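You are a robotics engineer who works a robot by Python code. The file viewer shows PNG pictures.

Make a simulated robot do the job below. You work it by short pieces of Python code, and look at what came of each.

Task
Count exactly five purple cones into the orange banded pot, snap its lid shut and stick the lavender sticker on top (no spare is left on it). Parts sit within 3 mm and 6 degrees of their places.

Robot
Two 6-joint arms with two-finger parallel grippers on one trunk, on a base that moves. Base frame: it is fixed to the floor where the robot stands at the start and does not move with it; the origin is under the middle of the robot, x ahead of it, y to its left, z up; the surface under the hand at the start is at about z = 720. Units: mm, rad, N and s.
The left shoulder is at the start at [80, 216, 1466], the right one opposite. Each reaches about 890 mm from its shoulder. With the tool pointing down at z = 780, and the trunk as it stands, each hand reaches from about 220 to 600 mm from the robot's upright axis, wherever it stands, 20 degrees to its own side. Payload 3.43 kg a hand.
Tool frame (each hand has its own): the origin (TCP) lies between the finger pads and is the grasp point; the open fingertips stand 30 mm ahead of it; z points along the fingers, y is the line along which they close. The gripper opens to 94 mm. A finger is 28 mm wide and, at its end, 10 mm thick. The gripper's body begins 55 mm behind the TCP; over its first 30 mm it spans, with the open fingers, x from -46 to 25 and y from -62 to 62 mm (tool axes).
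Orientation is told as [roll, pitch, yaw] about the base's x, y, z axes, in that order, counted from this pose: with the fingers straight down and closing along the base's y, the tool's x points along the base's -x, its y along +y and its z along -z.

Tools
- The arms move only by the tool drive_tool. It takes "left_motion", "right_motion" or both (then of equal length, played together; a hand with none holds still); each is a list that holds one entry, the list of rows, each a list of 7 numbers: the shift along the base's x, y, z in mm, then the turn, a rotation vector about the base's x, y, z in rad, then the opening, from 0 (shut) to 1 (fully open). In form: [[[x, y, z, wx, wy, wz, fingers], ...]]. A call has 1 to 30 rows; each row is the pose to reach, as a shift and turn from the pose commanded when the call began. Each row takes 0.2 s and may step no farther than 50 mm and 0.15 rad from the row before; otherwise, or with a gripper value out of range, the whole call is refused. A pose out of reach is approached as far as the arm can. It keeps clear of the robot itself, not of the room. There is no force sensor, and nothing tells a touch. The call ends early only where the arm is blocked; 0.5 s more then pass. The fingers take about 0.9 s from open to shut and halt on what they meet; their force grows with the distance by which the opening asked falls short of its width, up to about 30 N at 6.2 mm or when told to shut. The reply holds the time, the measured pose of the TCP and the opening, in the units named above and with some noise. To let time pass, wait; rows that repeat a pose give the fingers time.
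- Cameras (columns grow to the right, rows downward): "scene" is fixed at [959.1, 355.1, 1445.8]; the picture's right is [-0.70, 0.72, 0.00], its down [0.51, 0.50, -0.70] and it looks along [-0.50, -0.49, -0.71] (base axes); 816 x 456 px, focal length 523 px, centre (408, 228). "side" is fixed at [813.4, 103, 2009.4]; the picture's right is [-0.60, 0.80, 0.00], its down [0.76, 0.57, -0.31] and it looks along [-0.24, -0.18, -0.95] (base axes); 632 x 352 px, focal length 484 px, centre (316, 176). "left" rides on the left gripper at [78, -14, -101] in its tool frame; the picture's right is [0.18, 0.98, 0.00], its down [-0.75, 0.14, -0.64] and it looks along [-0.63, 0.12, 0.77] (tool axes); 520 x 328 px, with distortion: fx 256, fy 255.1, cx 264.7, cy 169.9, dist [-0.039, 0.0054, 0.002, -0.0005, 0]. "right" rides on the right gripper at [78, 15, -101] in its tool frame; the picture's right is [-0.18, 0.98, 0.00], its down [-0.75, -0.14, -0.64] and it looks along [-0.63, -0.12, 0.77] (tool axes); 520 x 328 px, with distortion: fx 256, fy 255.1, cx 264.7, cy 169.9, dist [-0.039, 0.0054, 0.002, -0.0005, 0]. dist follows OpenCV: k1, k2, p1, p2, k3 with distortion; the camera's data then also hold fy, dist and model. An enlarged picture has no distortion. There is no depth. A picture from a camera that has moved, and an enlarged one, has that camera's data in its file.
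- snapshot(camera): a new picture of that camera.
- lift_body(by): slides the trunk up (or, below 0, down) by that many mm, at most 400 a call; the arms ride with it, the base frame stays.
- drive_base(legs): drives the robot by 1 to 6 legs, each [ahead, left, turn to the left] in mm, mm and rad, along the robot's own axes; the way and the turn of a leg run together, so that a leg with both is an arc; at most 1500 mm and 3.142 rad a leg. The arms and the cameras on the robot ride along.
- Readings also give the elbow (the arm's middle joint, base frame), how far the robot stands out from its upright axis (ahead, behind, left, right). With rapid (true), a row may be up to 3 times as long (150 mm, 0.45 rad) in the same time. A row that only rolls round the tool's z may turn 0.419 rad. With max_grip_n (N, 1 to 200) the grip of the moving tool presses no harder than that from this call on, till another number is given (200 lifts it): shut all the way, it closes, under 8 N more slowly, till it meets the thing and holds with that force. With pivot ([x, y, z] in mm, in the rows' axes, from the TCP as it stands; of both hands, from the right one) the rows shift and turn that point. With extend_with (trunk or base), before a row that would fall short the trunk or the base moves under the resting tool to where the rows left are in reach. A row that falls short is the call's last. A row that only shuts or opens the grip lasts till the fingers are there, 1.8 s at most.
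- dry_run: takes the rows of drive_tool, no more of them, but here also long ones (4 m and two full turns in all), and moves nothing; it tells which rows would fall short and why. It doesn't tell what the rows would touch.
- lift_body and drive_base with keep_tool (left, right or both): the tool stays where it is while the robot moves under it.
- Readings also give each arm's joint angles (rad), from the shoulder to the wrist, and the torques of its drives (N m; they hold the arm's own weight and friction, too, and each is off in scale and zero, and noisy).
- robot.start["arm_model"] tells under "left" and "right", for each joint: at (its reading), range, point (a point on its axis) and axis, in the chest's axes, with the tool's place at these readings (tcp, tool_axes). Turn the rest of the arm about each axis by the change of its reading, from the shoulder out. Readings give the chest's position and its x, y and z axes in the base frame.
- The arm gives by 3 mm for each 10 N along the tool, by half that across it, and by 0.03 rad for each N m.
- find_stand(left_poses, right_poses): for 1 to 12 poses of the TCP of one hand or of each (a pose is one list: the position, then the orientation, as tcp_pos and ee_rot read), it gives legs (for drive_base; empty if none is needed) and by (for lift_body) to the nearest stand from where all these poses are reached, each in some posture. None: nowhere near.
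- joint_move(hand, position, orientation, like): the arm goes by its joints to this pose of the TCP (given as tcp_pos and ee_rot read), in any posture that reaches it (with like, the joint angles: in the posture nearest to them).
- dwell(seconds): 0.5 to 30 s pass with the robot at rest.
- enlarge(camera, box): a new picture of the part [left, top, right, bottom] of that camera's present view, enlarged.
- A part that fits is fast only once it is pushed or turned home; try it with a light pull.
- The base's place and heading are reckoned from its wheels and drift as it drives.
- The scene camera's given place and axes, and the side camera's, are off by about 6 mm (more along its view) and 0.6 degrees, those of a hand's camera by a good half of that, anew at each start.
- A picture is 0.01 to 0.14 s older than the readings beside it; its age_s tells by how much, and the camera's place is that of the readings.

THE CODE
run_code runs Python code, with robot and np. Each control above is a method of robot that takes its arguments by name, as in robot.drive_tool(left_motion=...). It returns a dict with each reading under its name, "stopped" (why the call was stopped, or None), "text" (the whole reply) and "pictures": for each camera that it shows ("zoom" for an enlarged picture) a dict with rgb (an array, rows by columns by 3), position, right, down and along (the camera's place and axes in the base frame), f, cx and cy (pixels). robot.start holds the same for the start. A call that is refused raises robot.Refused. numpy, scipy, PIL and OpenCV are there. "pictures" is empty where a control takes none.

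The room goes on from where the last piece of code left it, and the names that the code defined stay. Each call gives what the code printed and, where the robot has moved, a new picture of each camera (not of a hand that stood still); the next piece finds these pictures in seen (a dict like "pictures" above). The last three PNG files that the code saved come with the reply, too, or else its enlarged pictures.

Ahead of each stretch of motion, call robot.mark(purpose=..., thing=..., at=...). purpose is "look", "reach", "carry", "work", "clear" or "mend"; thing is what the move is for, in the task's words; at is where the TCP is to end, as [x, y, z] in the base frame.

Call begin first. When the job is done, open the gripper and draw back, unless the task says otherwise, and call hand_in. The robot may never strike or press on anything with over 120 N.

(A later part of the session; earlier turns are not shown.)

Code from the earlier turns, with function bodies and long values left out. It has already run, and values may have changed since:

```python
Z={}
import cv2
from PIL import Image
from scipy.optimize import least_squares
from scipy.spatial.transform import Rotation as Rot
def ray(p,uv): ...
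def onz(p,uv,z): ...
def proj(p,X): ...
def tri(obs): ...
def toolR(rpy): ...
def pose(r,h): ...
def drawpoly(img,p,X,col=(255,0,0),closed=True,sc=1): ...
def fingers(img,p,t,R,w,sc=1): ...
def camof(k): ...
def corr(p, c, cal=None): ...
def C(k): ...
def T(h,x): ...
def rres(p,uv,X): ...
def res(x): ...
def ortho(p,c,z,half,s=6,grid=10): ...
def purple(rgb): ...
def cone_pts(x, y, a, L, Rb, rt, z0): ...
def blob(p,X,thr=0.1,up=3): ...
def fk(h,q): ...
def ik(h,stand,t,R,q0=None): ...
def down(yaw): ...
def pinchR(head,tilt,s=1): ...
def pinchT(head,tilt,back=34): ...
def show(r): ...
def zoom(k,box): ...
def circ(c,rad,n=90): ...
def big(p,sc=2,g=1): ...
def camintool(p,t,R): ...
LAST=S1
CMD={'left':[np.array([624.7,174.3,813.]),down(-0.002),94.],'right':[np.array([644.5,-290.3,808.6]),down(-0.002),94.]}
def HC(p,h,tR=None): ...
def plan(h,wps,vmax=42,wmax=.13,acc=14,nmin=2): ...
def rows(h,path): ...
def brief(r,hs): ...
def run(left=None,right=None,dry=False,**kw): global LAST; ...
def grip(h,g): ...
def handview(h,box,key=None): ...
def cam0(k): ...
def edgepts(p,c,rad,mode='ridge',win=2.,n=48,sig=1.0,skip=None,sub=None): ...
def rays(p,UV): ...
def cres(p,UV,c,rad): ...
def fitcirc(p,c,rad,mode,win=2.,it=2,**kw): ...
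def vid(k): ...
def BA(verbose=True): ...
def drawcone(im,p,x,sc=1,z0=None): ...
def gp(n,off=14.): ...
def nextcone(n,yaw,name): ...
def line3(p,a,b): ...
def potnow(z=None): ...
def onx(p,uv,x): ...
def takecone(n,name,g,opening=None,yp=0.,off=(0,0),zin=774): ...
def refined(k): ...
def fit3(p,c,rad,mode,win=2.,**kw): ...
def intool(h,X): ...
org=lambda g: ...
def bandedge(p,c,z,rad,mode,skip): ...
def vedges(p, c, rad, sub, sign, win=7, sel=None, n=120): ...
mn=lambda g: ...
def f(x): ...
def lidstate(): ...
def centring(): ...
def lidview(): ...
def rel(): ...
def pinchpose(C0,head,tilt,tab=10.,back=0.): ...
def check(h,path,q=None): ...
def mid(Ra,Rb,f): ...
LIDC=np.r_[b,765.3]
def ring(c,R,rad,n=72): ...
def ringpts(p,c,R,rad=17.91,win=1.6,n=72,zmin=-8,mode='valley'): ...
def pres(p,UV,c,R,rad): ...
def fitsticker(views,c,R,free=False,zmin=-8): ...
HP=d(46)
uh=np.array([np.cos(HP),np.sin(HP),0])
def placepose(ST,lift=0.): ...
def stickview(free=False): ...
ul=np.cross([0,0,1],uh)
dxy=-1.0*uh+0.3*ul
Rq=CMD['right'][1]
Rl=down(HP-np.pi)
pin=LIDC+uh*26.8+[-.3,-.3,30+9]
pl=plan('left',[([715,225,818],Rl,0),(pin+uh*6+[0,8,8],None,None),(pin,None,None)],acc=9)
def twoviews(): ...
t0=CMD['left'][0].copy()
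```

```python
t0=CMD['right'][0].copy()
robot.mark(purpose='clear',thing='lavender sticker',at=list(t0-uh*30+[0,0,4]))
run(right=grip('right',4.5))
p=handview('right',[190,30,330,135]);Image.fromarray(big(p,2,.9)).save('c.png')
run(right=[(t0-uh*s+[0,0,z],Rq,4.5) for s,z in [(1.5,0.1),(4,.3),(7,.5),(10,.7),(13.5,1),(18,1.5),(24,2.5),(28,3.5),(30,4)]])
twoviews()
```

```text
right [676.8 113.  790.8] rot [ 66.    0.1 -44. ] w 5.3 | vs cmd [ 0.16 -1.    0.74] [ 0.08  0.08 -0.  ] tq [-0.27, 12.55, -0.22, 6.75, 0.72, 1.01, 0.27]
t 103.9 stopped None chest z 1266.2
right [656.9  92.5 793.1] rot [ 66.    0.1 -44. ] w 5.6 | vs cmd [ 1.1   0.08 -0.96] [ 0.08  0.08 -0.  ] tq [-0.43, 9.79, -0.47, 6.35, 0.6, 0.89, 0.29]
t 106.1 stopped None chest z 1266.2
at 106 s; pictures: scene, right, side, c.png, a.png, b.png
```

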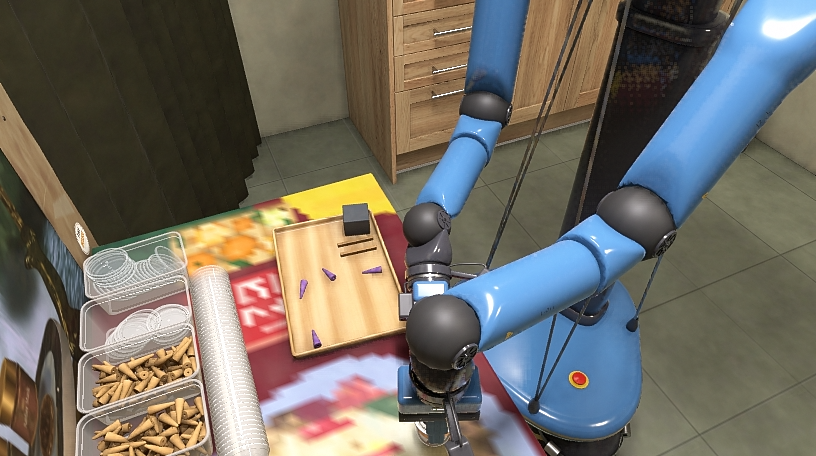

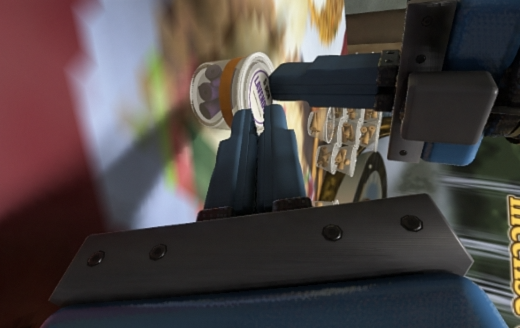

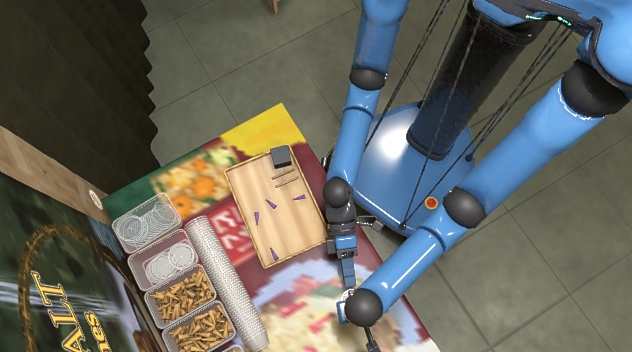

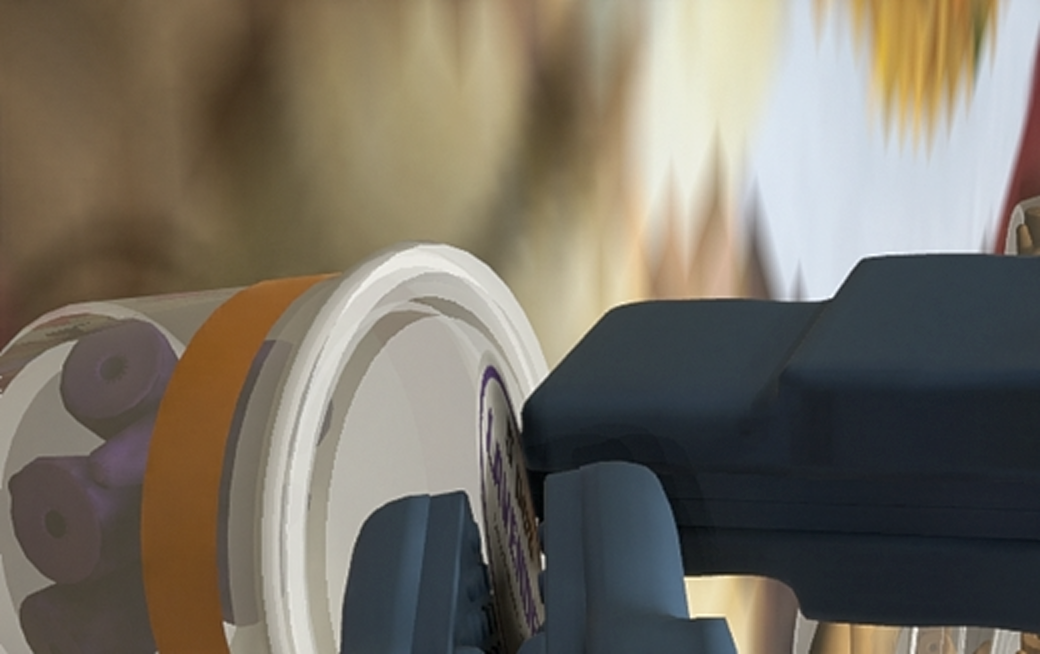

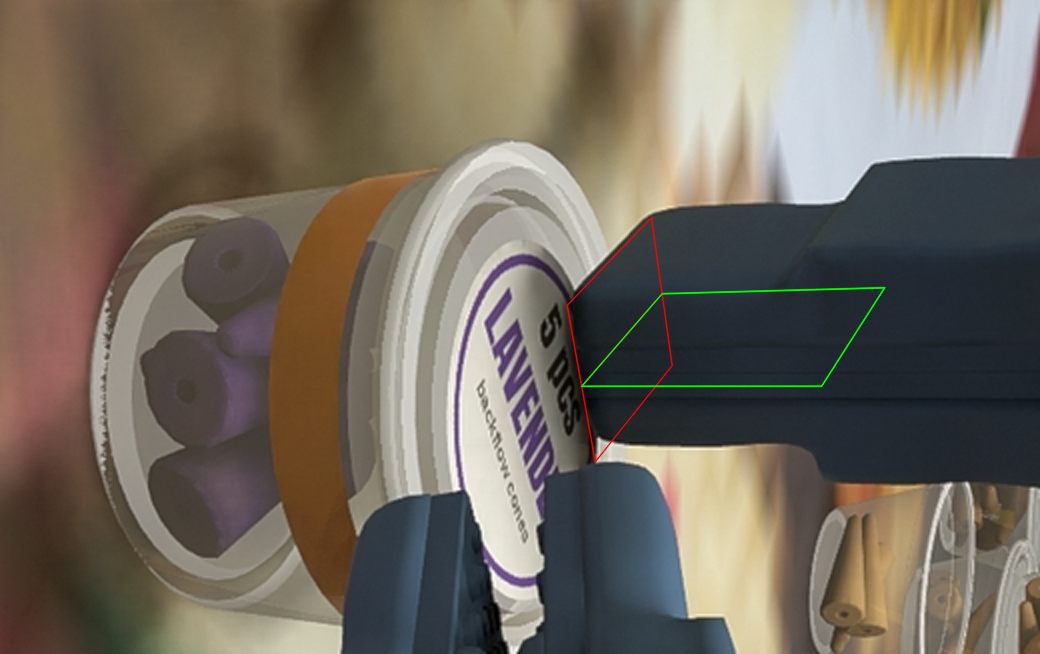

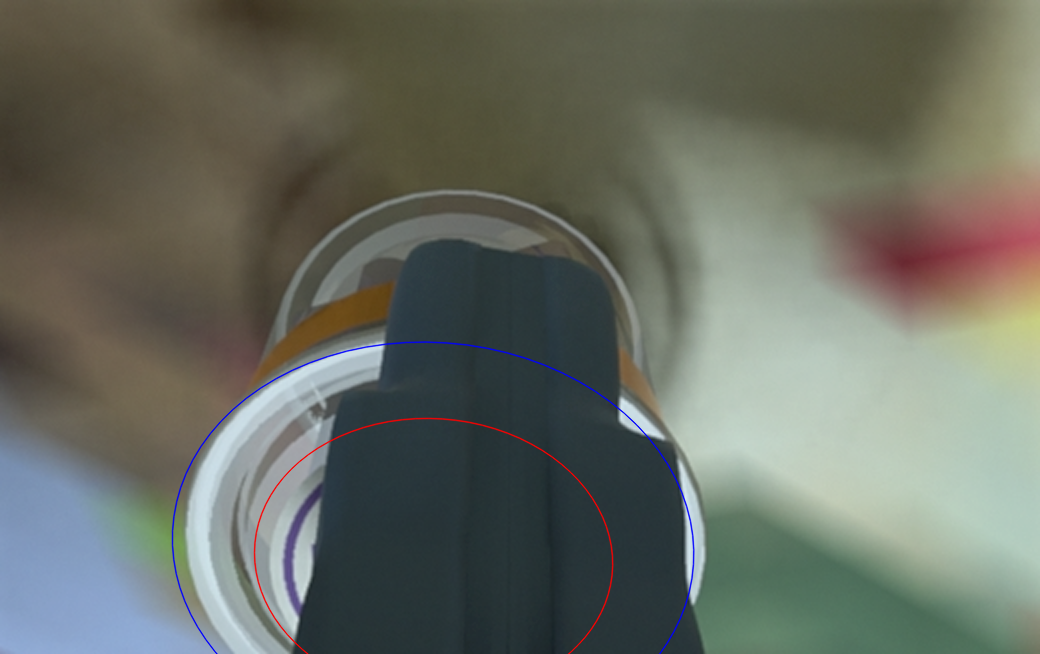

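```python
p=handview('right',[215,45,300,145]);Rf=pinchR(HP,0.)
def ringfit_plane(p,c,rad,mode,win,skip=None,sub=None):
    return fitcirc(p,c,rad,mode,win,skip=skip,sub=sub,n=72)
gr=lambda g:g[...,1]
cs,rs_,Es=ringfit_plane(p,LIDC+[0,0,0.2],17.91,'valley',2.5,sub=gr,skip=lambda uv:uv[0]>295 or uv[1]>245);print('sticker',cs,rs_,len(Es))
im=big(p,2);
for u,v in Es: cv2.circle(im,(int(2*u),int(2*v)),2,(255,0,0),-1)
drawpoly(im,p,circ(cs,29.02),(0,0,255),sc=2);drawpoly(im,p,circ(cs,22.5),(0,160,0),sc=2)
Image.fromarray(np.vstack([im,big(p,2)])).save('a.png')
```

```text
sticker [698.18 139.   765.5 ] 17.17426666266599 33
at 106 s; pictures: a.png
```

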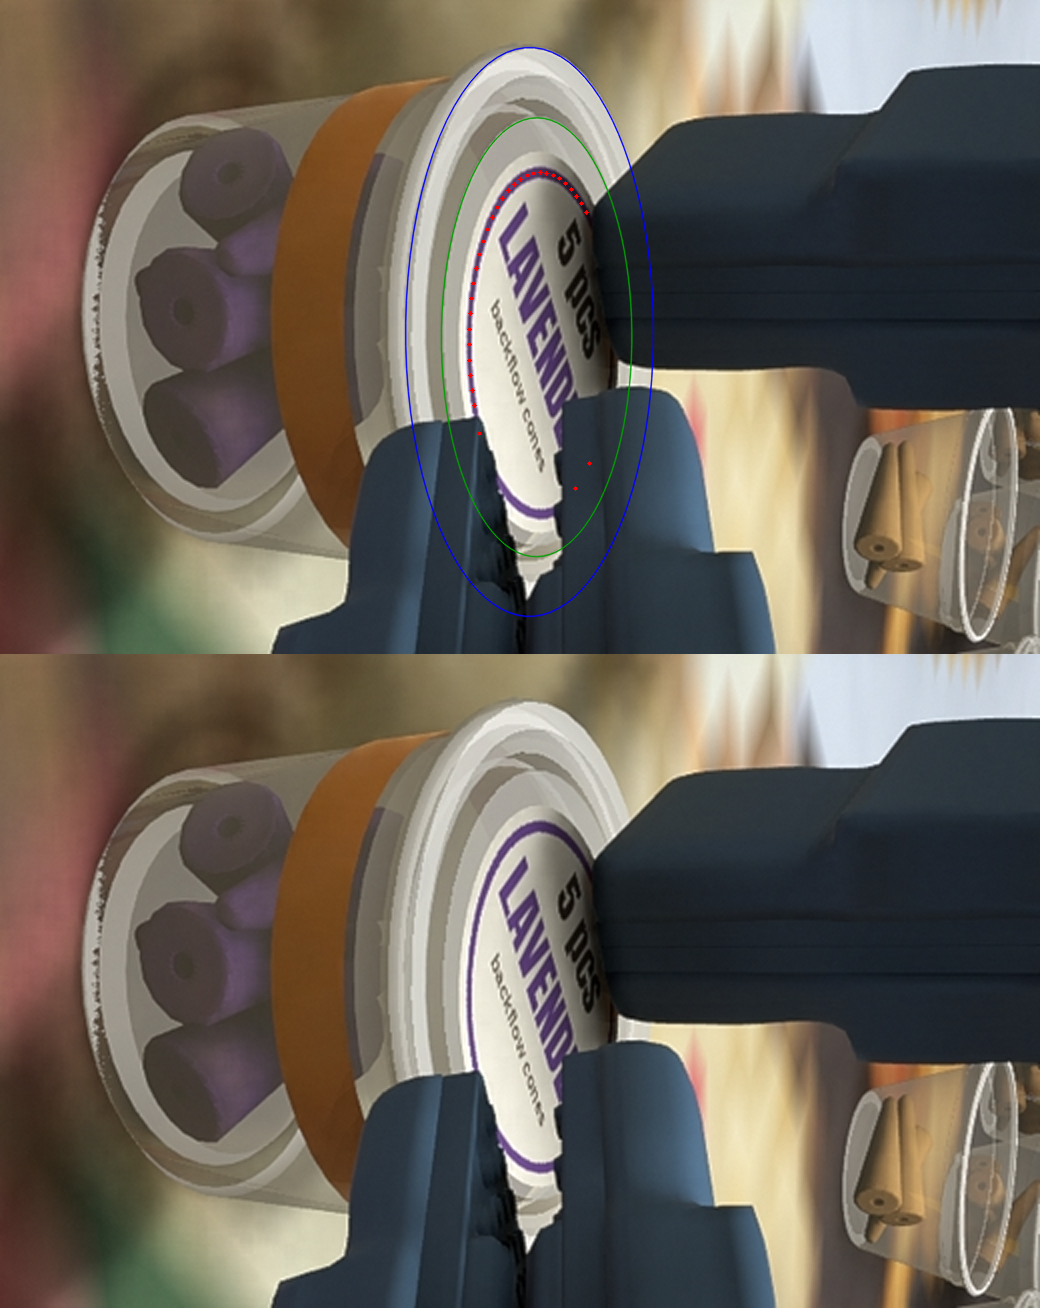

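```python
t0=CMD['left'][0].copy();ctr=np.r_[LIDC[:2]-[.4,.4],805.]
robot.mark(purpose='reach',thing='lavender sticker',at=list(ctr))
run(left=plan('left',[(np.r_[t0[:2],802],None,None),(np.r_[t0[:2]*.5+ctr[:2]*.5,807],None,None),(ctr,None,None)],acc=6))
p=handview('right',[215,45,300,145]);pR=p
pl=handview('left',[200,65,330,175])
zoom('sF',[405,395,465,450])
Image.fromarray(big(p,2)).save('a.png');Image.fromarray(big(pl,2)).save('b.png');Image.fromarray(Z['sF']['rgb']).save('c.png')
```

```text
left [700.8 140.8 803.7] rot [  -0.2    0.  -134.1] w 0.2 | vs cmd [-0.49  0.53 -1.3 ] [ 0.12  0.12 -0.07] tq [-1.64, 17.35, -1.29, 6.57, 0.29, -0.25, 0.17]
t 107.6 stopped None chest z 1264.5
at 108 s; pictures: scene, left, side, a.png, b.png, c.png
```

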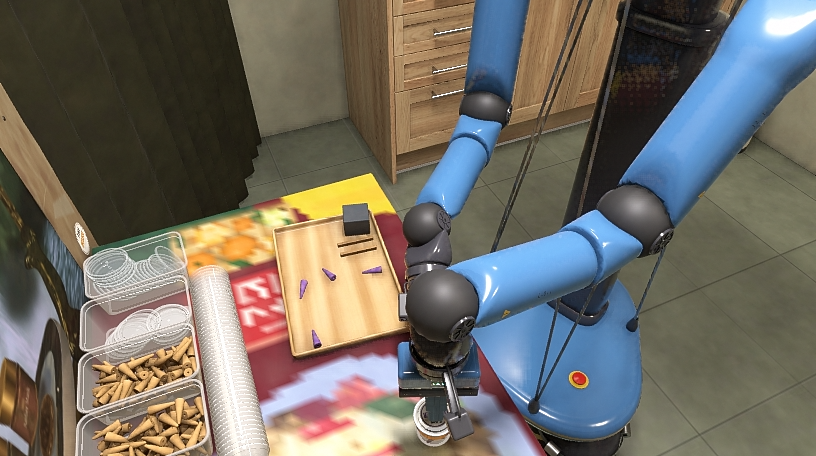

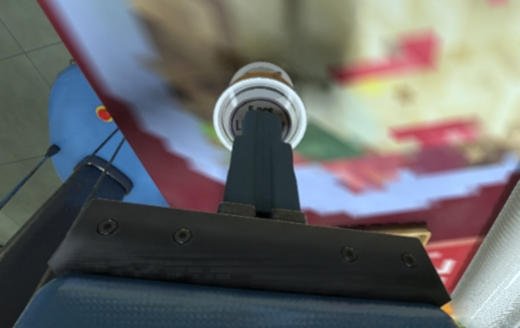

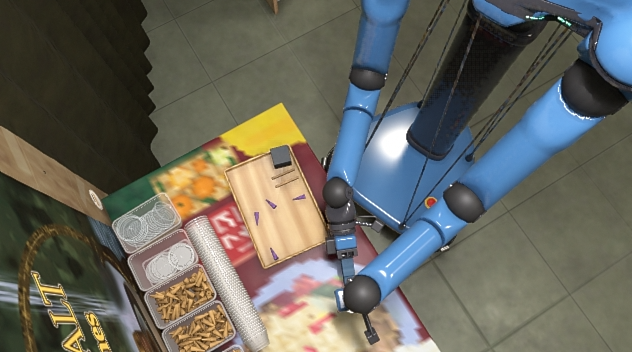

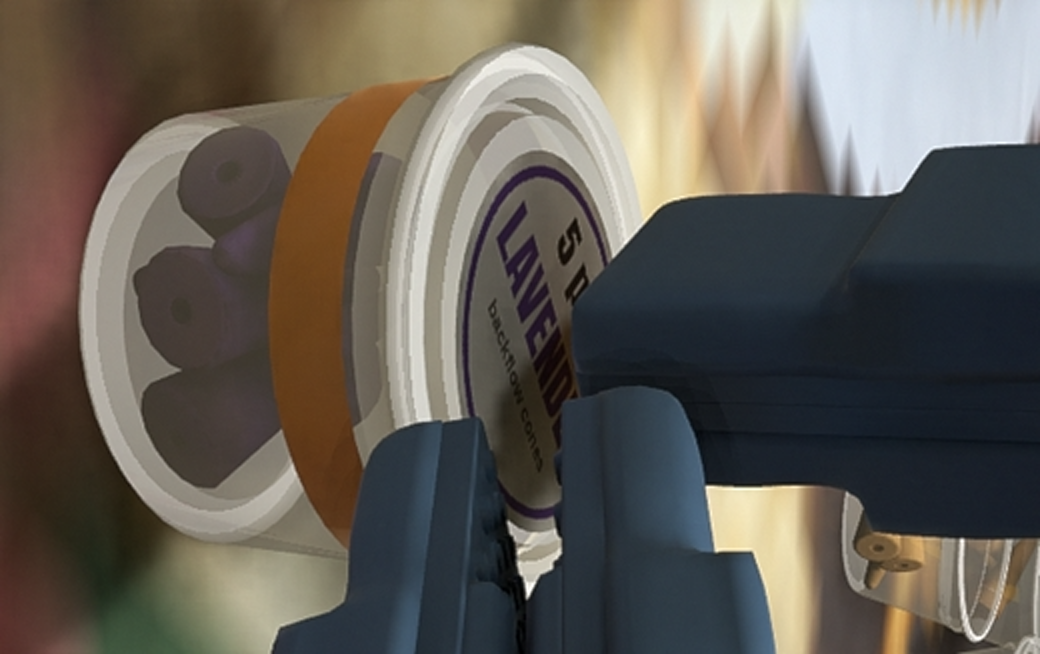

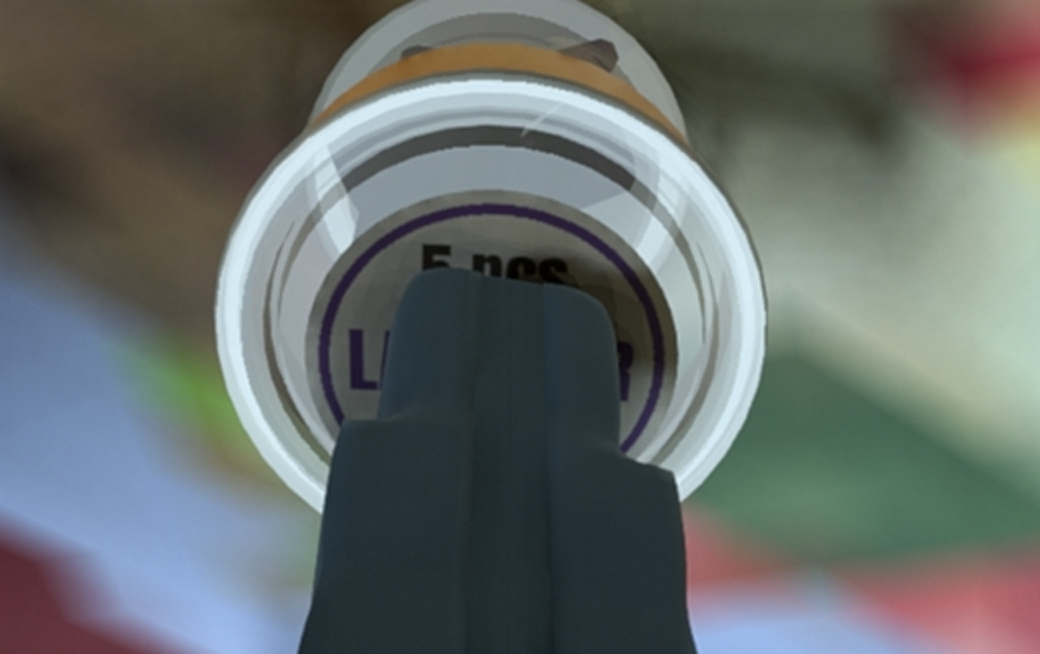

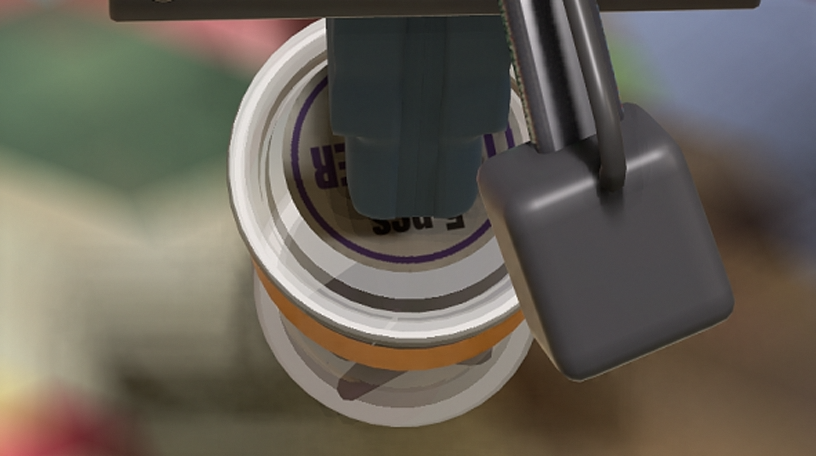

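```python
sF=C('sF')
def occR(uv): return uv[1]>200 or uv[0]>292+0*uv[1] and uv[1]>100
def occL(uv): return uv[1]>205 or (uv[1]>128 and 185<uv[0]<315)
def occS(uv): return uv[0]>478 or (uv[1]<222 and uv[0]>325)
views=[(pR,occR),(pl,occL),(sF,occS)];shifts=[];ESs=[];ims=[]
for p,oc in views:
    cl,rl,El=fitcirc(p,LIDC,29.02,'fall',1.8,skip=oc,n=90)
    s=least_squares(lambda x:cres(p,El,x,29.02),np.r_[cl[:2],765.3],loss='cauchy',f_scale=.15)
    s2=least_squares(lambda x:cres(p,El,np.r_[x,765.3],29.02),cl[:2],loss='cauchy',f_scale=.15)
    cs,rs_,Es=fitcirc(p,np.r_[s2.x-uh[:2]*1.5,766.3],17.91,'valley',2.5,skip=oc,sub=gr,n=90)
    print('lid',s.x,s2.x,len(El),'sticker',cs,round(rs_,2),len(Es));shifts.append(np.r_[s2.x,765.3]);ESs.append(Es)
    im=p['rgb'].copy()
    for u,v in np.vstack([El,Es]): cv2.circle(im,(int(u),int(v)),1,(255,0,0),-1)
    ims.append(cv2.resize(im,(520,327)))
Image.fromarray(np.hstack(ims)).save('a.png')
def f(x,free=True):
    Rx=Rf@Rot.from_rotvec([x[3],0,x[4]]).as_matrix()
    return np.concatenate([pres(p,E,sh+x[:3],Rx,17.91) for (p,oc),E,sh in zip(views,ESs,shifts)]+[x[3:]*(1 if free else 300)])
for free in (True,False):
    s=least_squares(f,np.zeros(5),loss='cauchy',f_scale=.15,args=(free,));print('sticker - lid: along, left, up',s.x[:3]@uh,s.x[:3]@ul,s.x[2],'tilt',np.degrees(s.x[3:]),np.median(np.abs(s.fun)))
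```

```text
lid [702.36 141.39 763.28] [698.91 139.34] 27 sticker [696.77 138.19 766.3 ] 17.41 35
lid [700.84 140.85 764.07] [701.08 141.16] 52 sticker [700.69 140.41 766.3 ] 17.6 51
lid [701.41 140.3  765.07] [701.49 140.38] 44 sticker [700.97 139.26 766.3 ] 17.78 44
sticker - lid: along, left, up -1.4205350344242387 -0.23366672540442066 0.5637215460241785 tilt [ 0.22 -0.41] 0.07298418078430124
sticker - lid: along, left, up -1.4303417917491261 -0.23647047671722818 0.5078782066863399 tilt [ 0.01 -0.  ] 0.07798863121009347
at 108 s; pictures: a.png
```

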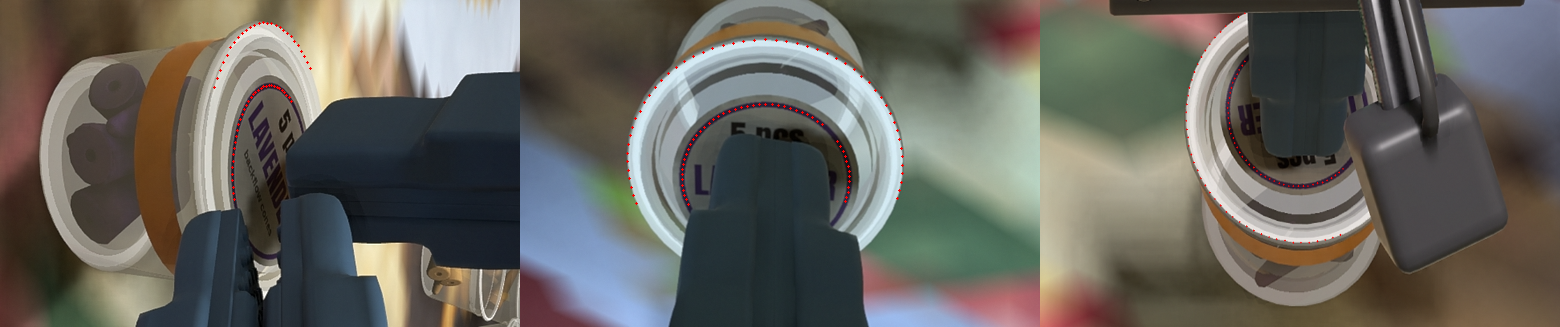

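```python
c2=ctr[:2]-uh[:2]*1.0
robot.mark(purpose='work',thing='lavender sticker',at=[*c2,795])
run(left=[(np.r_[c2,z],Rl,0) for z in (802.5,799,796,793,790,787.5,786,785.5,785.5)])
p=handview('right',[215,45,300,145]);pl2=handview('left',[200,65,330,175]);zoom('sF2',[405,395,465,450])
Image.fromarray(big(p,2)).save('a.png');Image.fromarray(big(pl2,2)).save('b.png');Image.fromarray(Z['sF2']['rgb']).save('c.png')
```

```text
left [700.7 138.1 794.8] rot [   0.1    0.1 -134. ] w 0.2 | vs cmd [ 0.11 -1.45  9.3 ] [ 0.   -0.08 -0.01] tq [-2.19, 9.6, -1.28, 1.97, 0.48, 0.71, 0.17]
t 109.5 stopped None chest z 1264.5
at 110 s; pictures: scene, left, side, a.png, b.png, c.png
```

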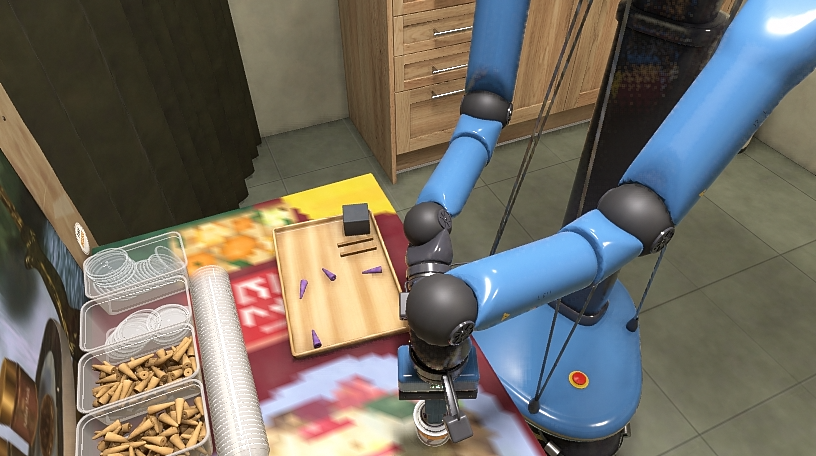

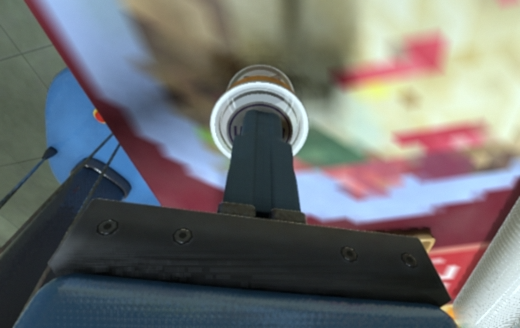

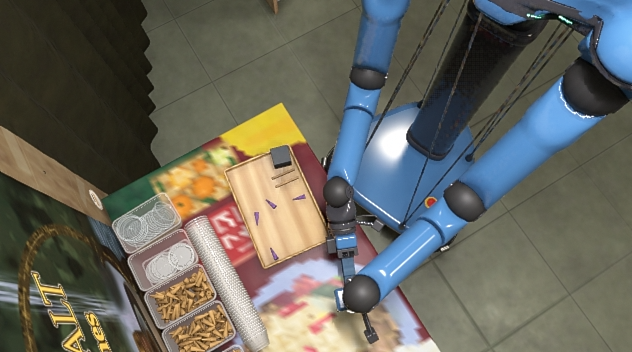

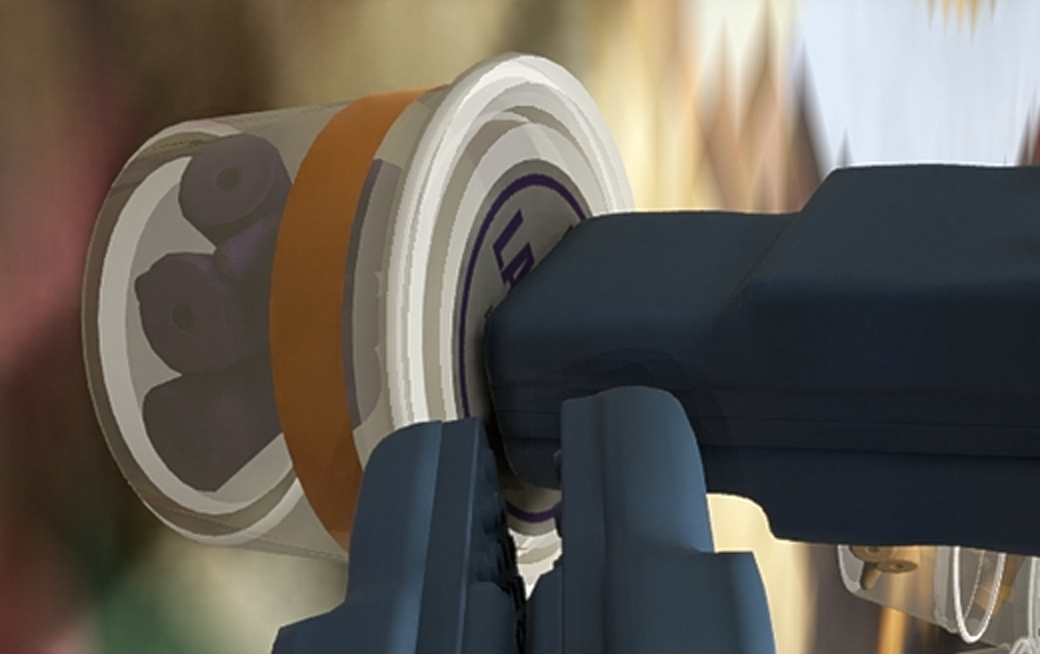

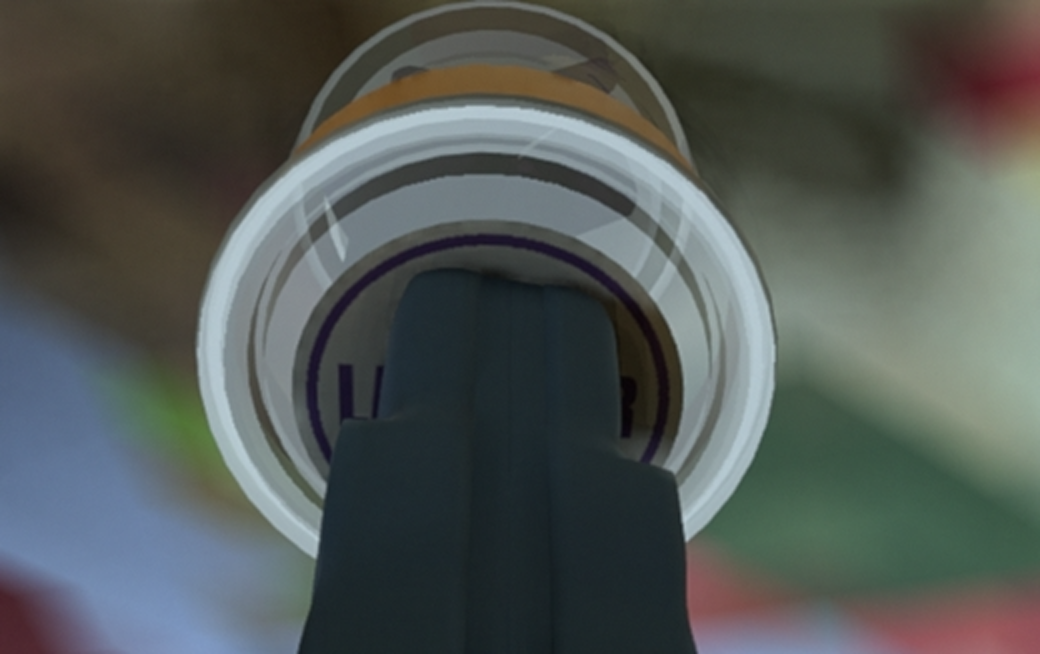

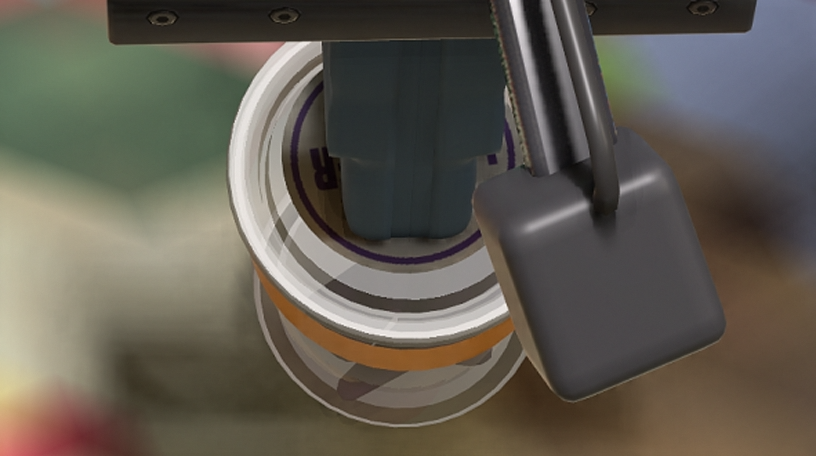

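```python
def stkrel(views):
    shifts=[];ESs=[]
    for p,oc in views:
        cl,rl,El=fitcirc(p,LIDC,29.02,'fall',2.5,skip=oc,n=120,it=3)
        s2=least_squares(lambda x:cres(p,El,np.r_[x,765.3],29.02),cl[:2],loss='cauchy',f_scale=.15)
        cs,rs_,Es=fitcirc(p,np.r_[s2.x-uh[:2]*1.4,765.8],17.91,'valley',2.,skip=oc,sub=gr,n=120)
        print('lid',s2.x,round(rl,2),len(El),'sticker-lid at 765.8: along,left',round((cs[:2]-s2.x)@uh[:2],2),round((cs[:2]-s2.x)@ul[:2],2),round(rs_,2),len(Es));shifts.append(np.r_[s2.x,765.3]);ESs.append(Es)
    def f(x):
        Rx=Rf@Rot.from_rotvec([x[3],0,x[4]]).as_matrix()
        return np.concatenate([pres(p,E,sh+x[:3],Rx,17.91) for (p,oc),E,sh in zip(views,ESs,shifts)]+[x[3:]*3])
    s=least_squares(f,np.zeros(5),loss='cauchy',f_scale=.15);print('sticker - lid: along, left, up',round(s.x[:3]@uh,2),round(s.x[:3]@ul,2),round(s.x[2],2),'tilt',np.degrees(s.x[3:]))
oR=lambda uv: uv[1]>200 or (uv[0]>280 and uv[1]>100)
oS=lambda uv: uv[0]>470 or (uv[1]<240 and uv[0]>322)
print('before');stkrel([(pR,oR),(pl,occL),(sF,oS)])
print('now');stkrel([(p,oR),(pl2,occL),(C('sF2'),oS)])
a=cv2.resize(pR['rgb'][10:210,180:330],None,fx=3.4,fy=3.4,interpolation=cv2.INTER_CUBIC);b=cv2.resize(p['rgb'][10:210,180:330],None,fx=3.4,fy=3.4,interpolation=cv2.INTER_CUBIC)
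Image.fromarray(np.hstack([a,b])).save('a.png')
```

```text
before
lid [699.11 139.44] 28.58 46 sticker-lid at 765.8: along,left -1.63 0.35 17.52 45
lid [701.07 141.17] 28.77 69 sticker-lid at 765.8: along,left -1.09 -0.3 17.66 68
lid [701.49 140.38] 29.01 58 sticker-lid at 765.8: along,left -1.38 -0.42 17.76 51
sticker - lid: along, left, up -1.44 -0.24 0.48 tilt [ 0.15 -0.45]
now
lid [700.67 141.25] 29.19 45 sticker-lid at 765.8: along,left -2.01 -0.18 17.87 43
lid [701.39 139.34] 28.82 63 sticker-lid at 765.8: along,left -1.04 -0.31 17.66 48
lid [701.57 140.4 ] 28.95 54 sticker-lid at 765.8: along,left -1.32 -0.44 17.77 52
sticker - lid: along, left, up -1.59 -0.33 0.15 tilt [0.19 0.47]
at 110 s; pictures: a.png
```

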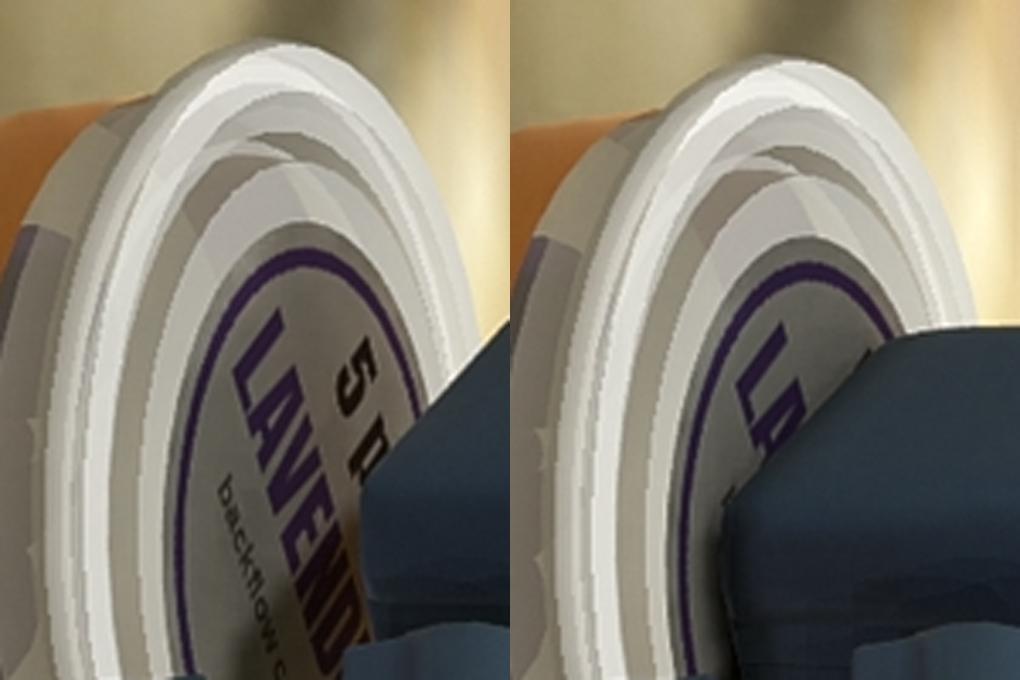

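```python
robot.mark(purpose='work',thing='lavender sticker',at=[*(c2+uh[:2]*2.5),795.5])
run(left=[(np.r_[c2+uh[:2]*s,z],Rl,0) for s,z in [(0,788),(0,791.5),(0.5,793),(1.6,793.2),(2.6,793.2)]])
p3=handview('right',[215,45,300,145]);pl3=handview('left',[200,65,330,175]);zoom('sF3',[405,395,465,450])
stkrel([(p3,oR),(pl3,occL),(C('sF3'),oS)])
Image.fromarray(big(p3,2)).save('a.png');Image.fromarray(big(pl3,2)).save('b.png');Image.fromarray(Z['sF3']['rgb']).save('c.png')
```

```text
left [703.5 139.8 795.2] rot [  -0.1   -0.2 -134.2] w 0.2 | vs cmd [ 1.1  -1.62  2.  ] [-0.04  0.2  -0.24] tq [-1.28, 15.82, -1.34, 5.6, 0.06, 0.02, 0.15]
t 110.8 stopped None chest z 1266.0
lid [699.45 139.04] 30.84 30 sticker-lid at 765.8: along,left 1.78 -1.22 17.72 46
lid [703.93 140.86] 28.88 63 sticker-lid at 765.8: along,left -0.99 -0.31 17.7 49
lid [703.2  141.28] 28.98 56 sticker-lid at 765.8: along,left -1.2 -0.4 17.79 57
sticker - lid: along, left, up -0.84 -0.3 1.73 tilt [1.   0.82]
at 111 s; pictures: scene, side, a.png, b.png, c.png
```

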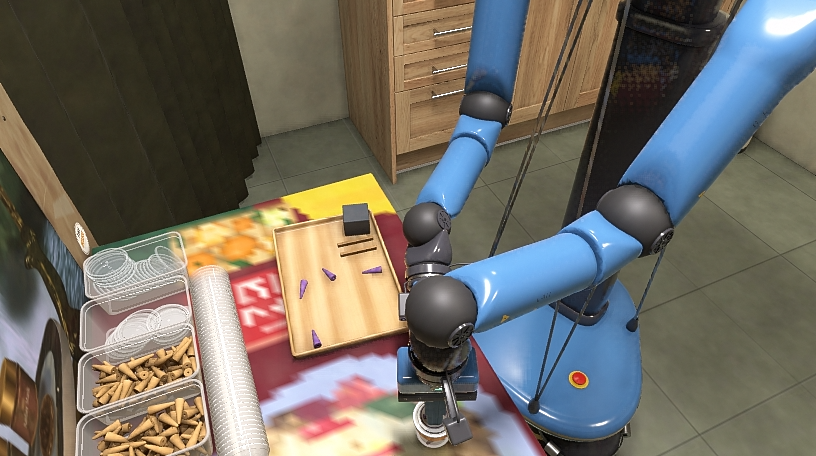

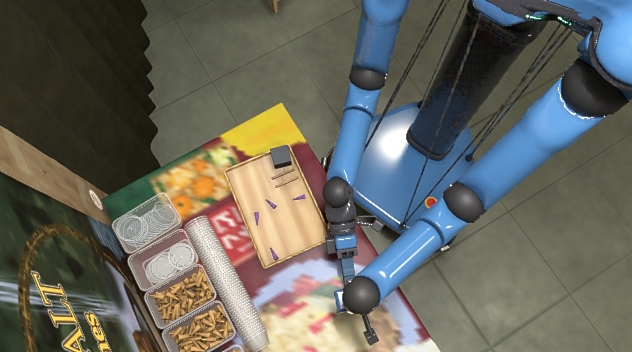

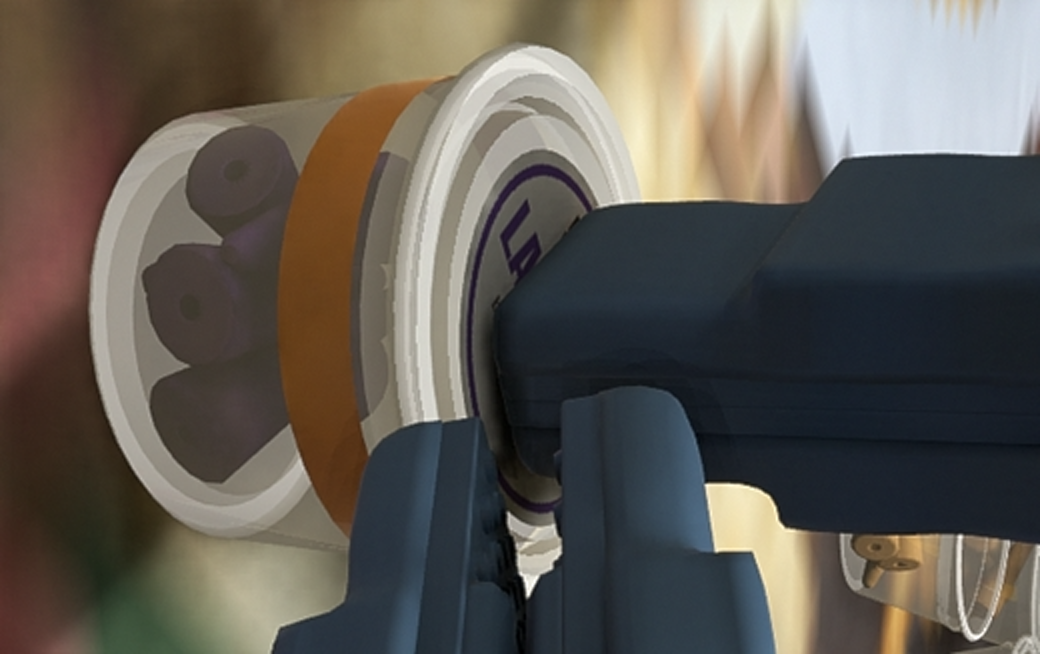

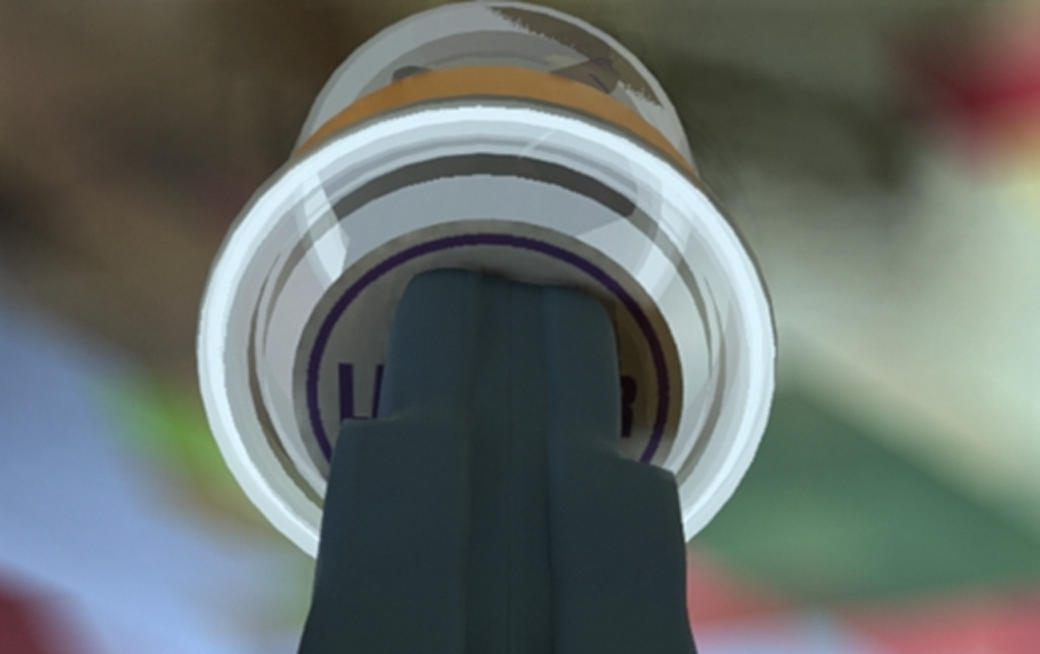

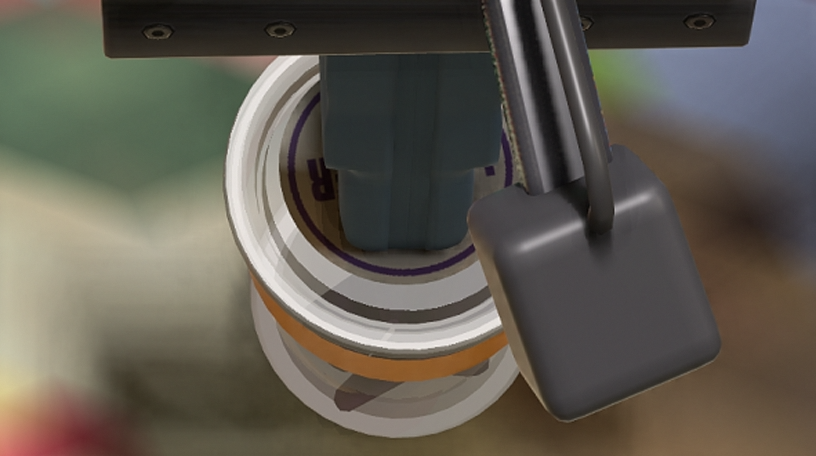

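```python
tl=CMD['left'][0].copy();tr=CMD['right'][0].copy()
pl_=plan('left',[(np.r_[tl[:2],808],None,0),(np.r_[tl[:2],822]+[-2,30,0],None,20),([690,290,832],None,94)],acc=10)
pr_=plan('right',[(tr-uh*25+[0,0,16],None,8),(tr-uh*85+[0,0,55],None,94)],acc=6)
run(left=pl_,right=pr_,dry=True)
robot.mark(purpose='clear',thing='orange banded pot',at=[690,290,832])
run(left=pl_,right=pr_,max_grip_n=200)
zoom('sE',[400,390,470,452]);zoom('dE',[328,281,378,321])
LIDC=np.array([703.2,141.3,765.3]);no=lambda uv:False
stkrel([(C('sE'),no),(C('dE'),no)]);rel()
Image.fromarray(np.vstack([Z['sE']['rgb'],cv2.resize(Z['dE']['rgb'],(816,456))])).save('a.png')
zoom('sT2',[262,185,425,365]);Image.fromarray(Z['sT2']['rgb']).save('c.png')
```

```text
9 rows; every row is in reach
left [690.2 288.9 831.9] rot [   0.1    0.2 -133.9] w 91.6 | vs cmd [ 0.2 -1.1 -0.1] [ 0.13 -0.2   0.1 ] tq [-1.81, 16.7, -1.42, 6.29, 0.14, -0.12, 0.15]
right [598.2  31.2 850.6] rot [ 65.8   0.1 -43.9] w 93.8 | vs cmd [ 1.45 -0.08  1.54] [-0.04  0.2   0.05] tq [-0.92, 6.18, -0.52, 5.96, 0.7, 0.95, 0.3]
t 113.1 stopped None chest z 1264.9
lid [703.05 141.48] 29.0 120 sticker-lid at 765.8: along,left -1.51 -0.34 17.88 120
lid [703.14 141.34] 29.06 120 sticker-lid at 765.8: along,left -1.56 -0.29 17.88 120
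sticker - lid: along, left, up -1.57 -0.3 0.39 tilt [-0.21 -0.16]
band centre (if on the table) [702.96 141.51] lid height if coaxial: flange [765.33] panel [764.88]
at 113 s; pictures: scene, right, left, side, b.png, a.png, c.png
```

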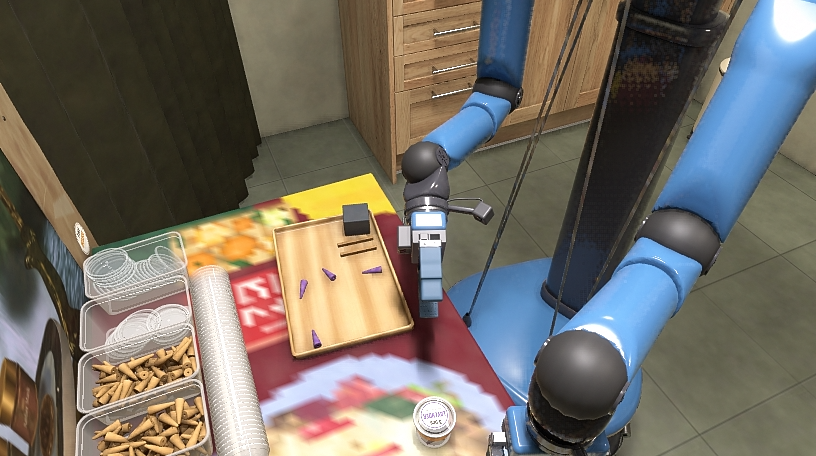

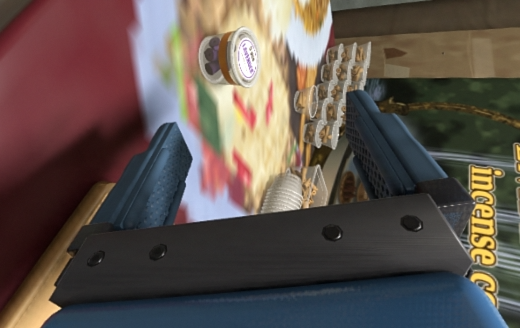

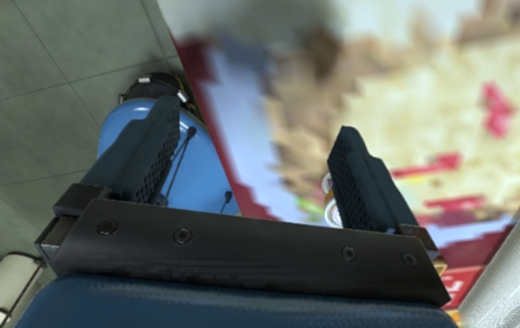

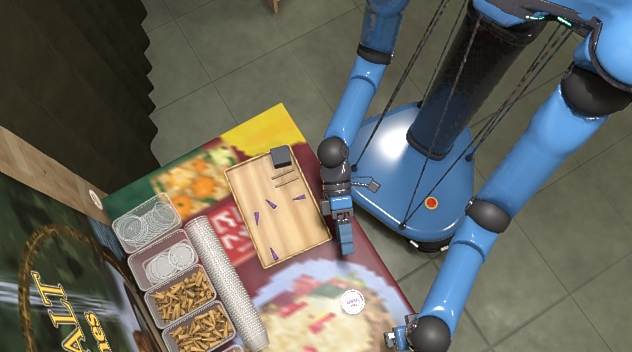

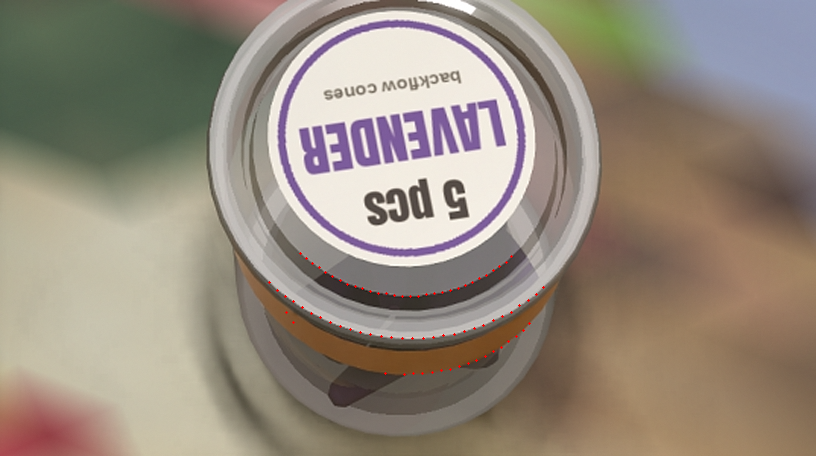

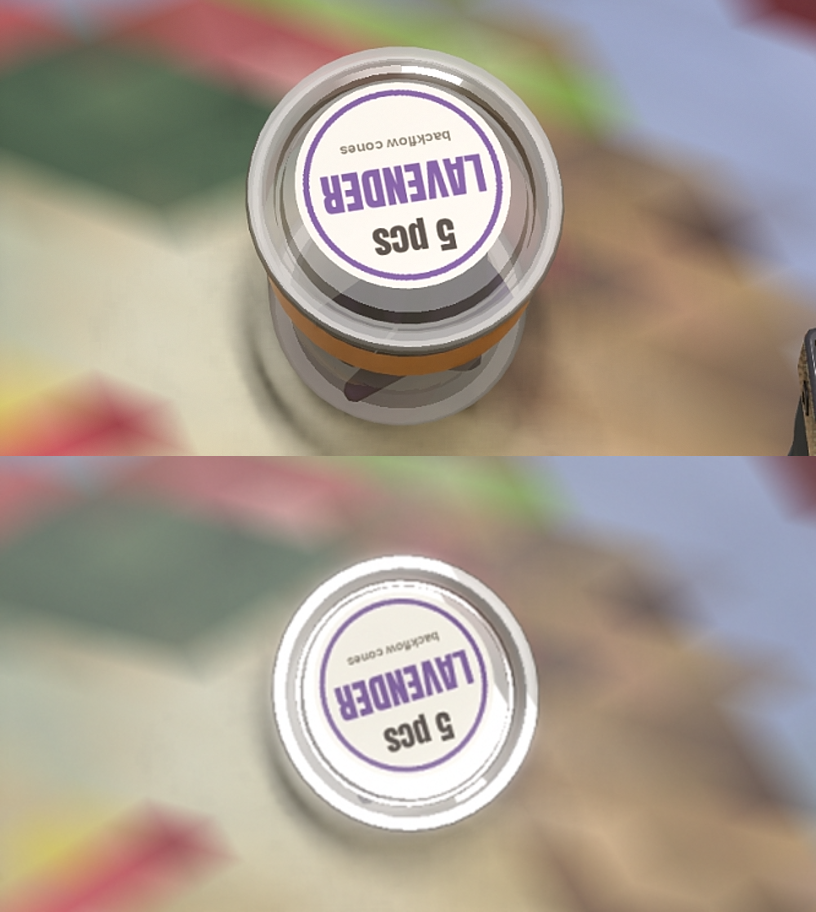

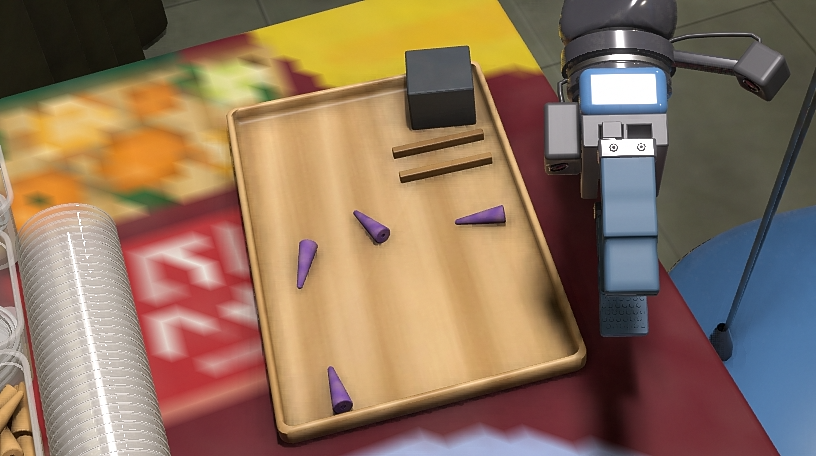

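Request:
hand_in()

```text
Handed in.
```

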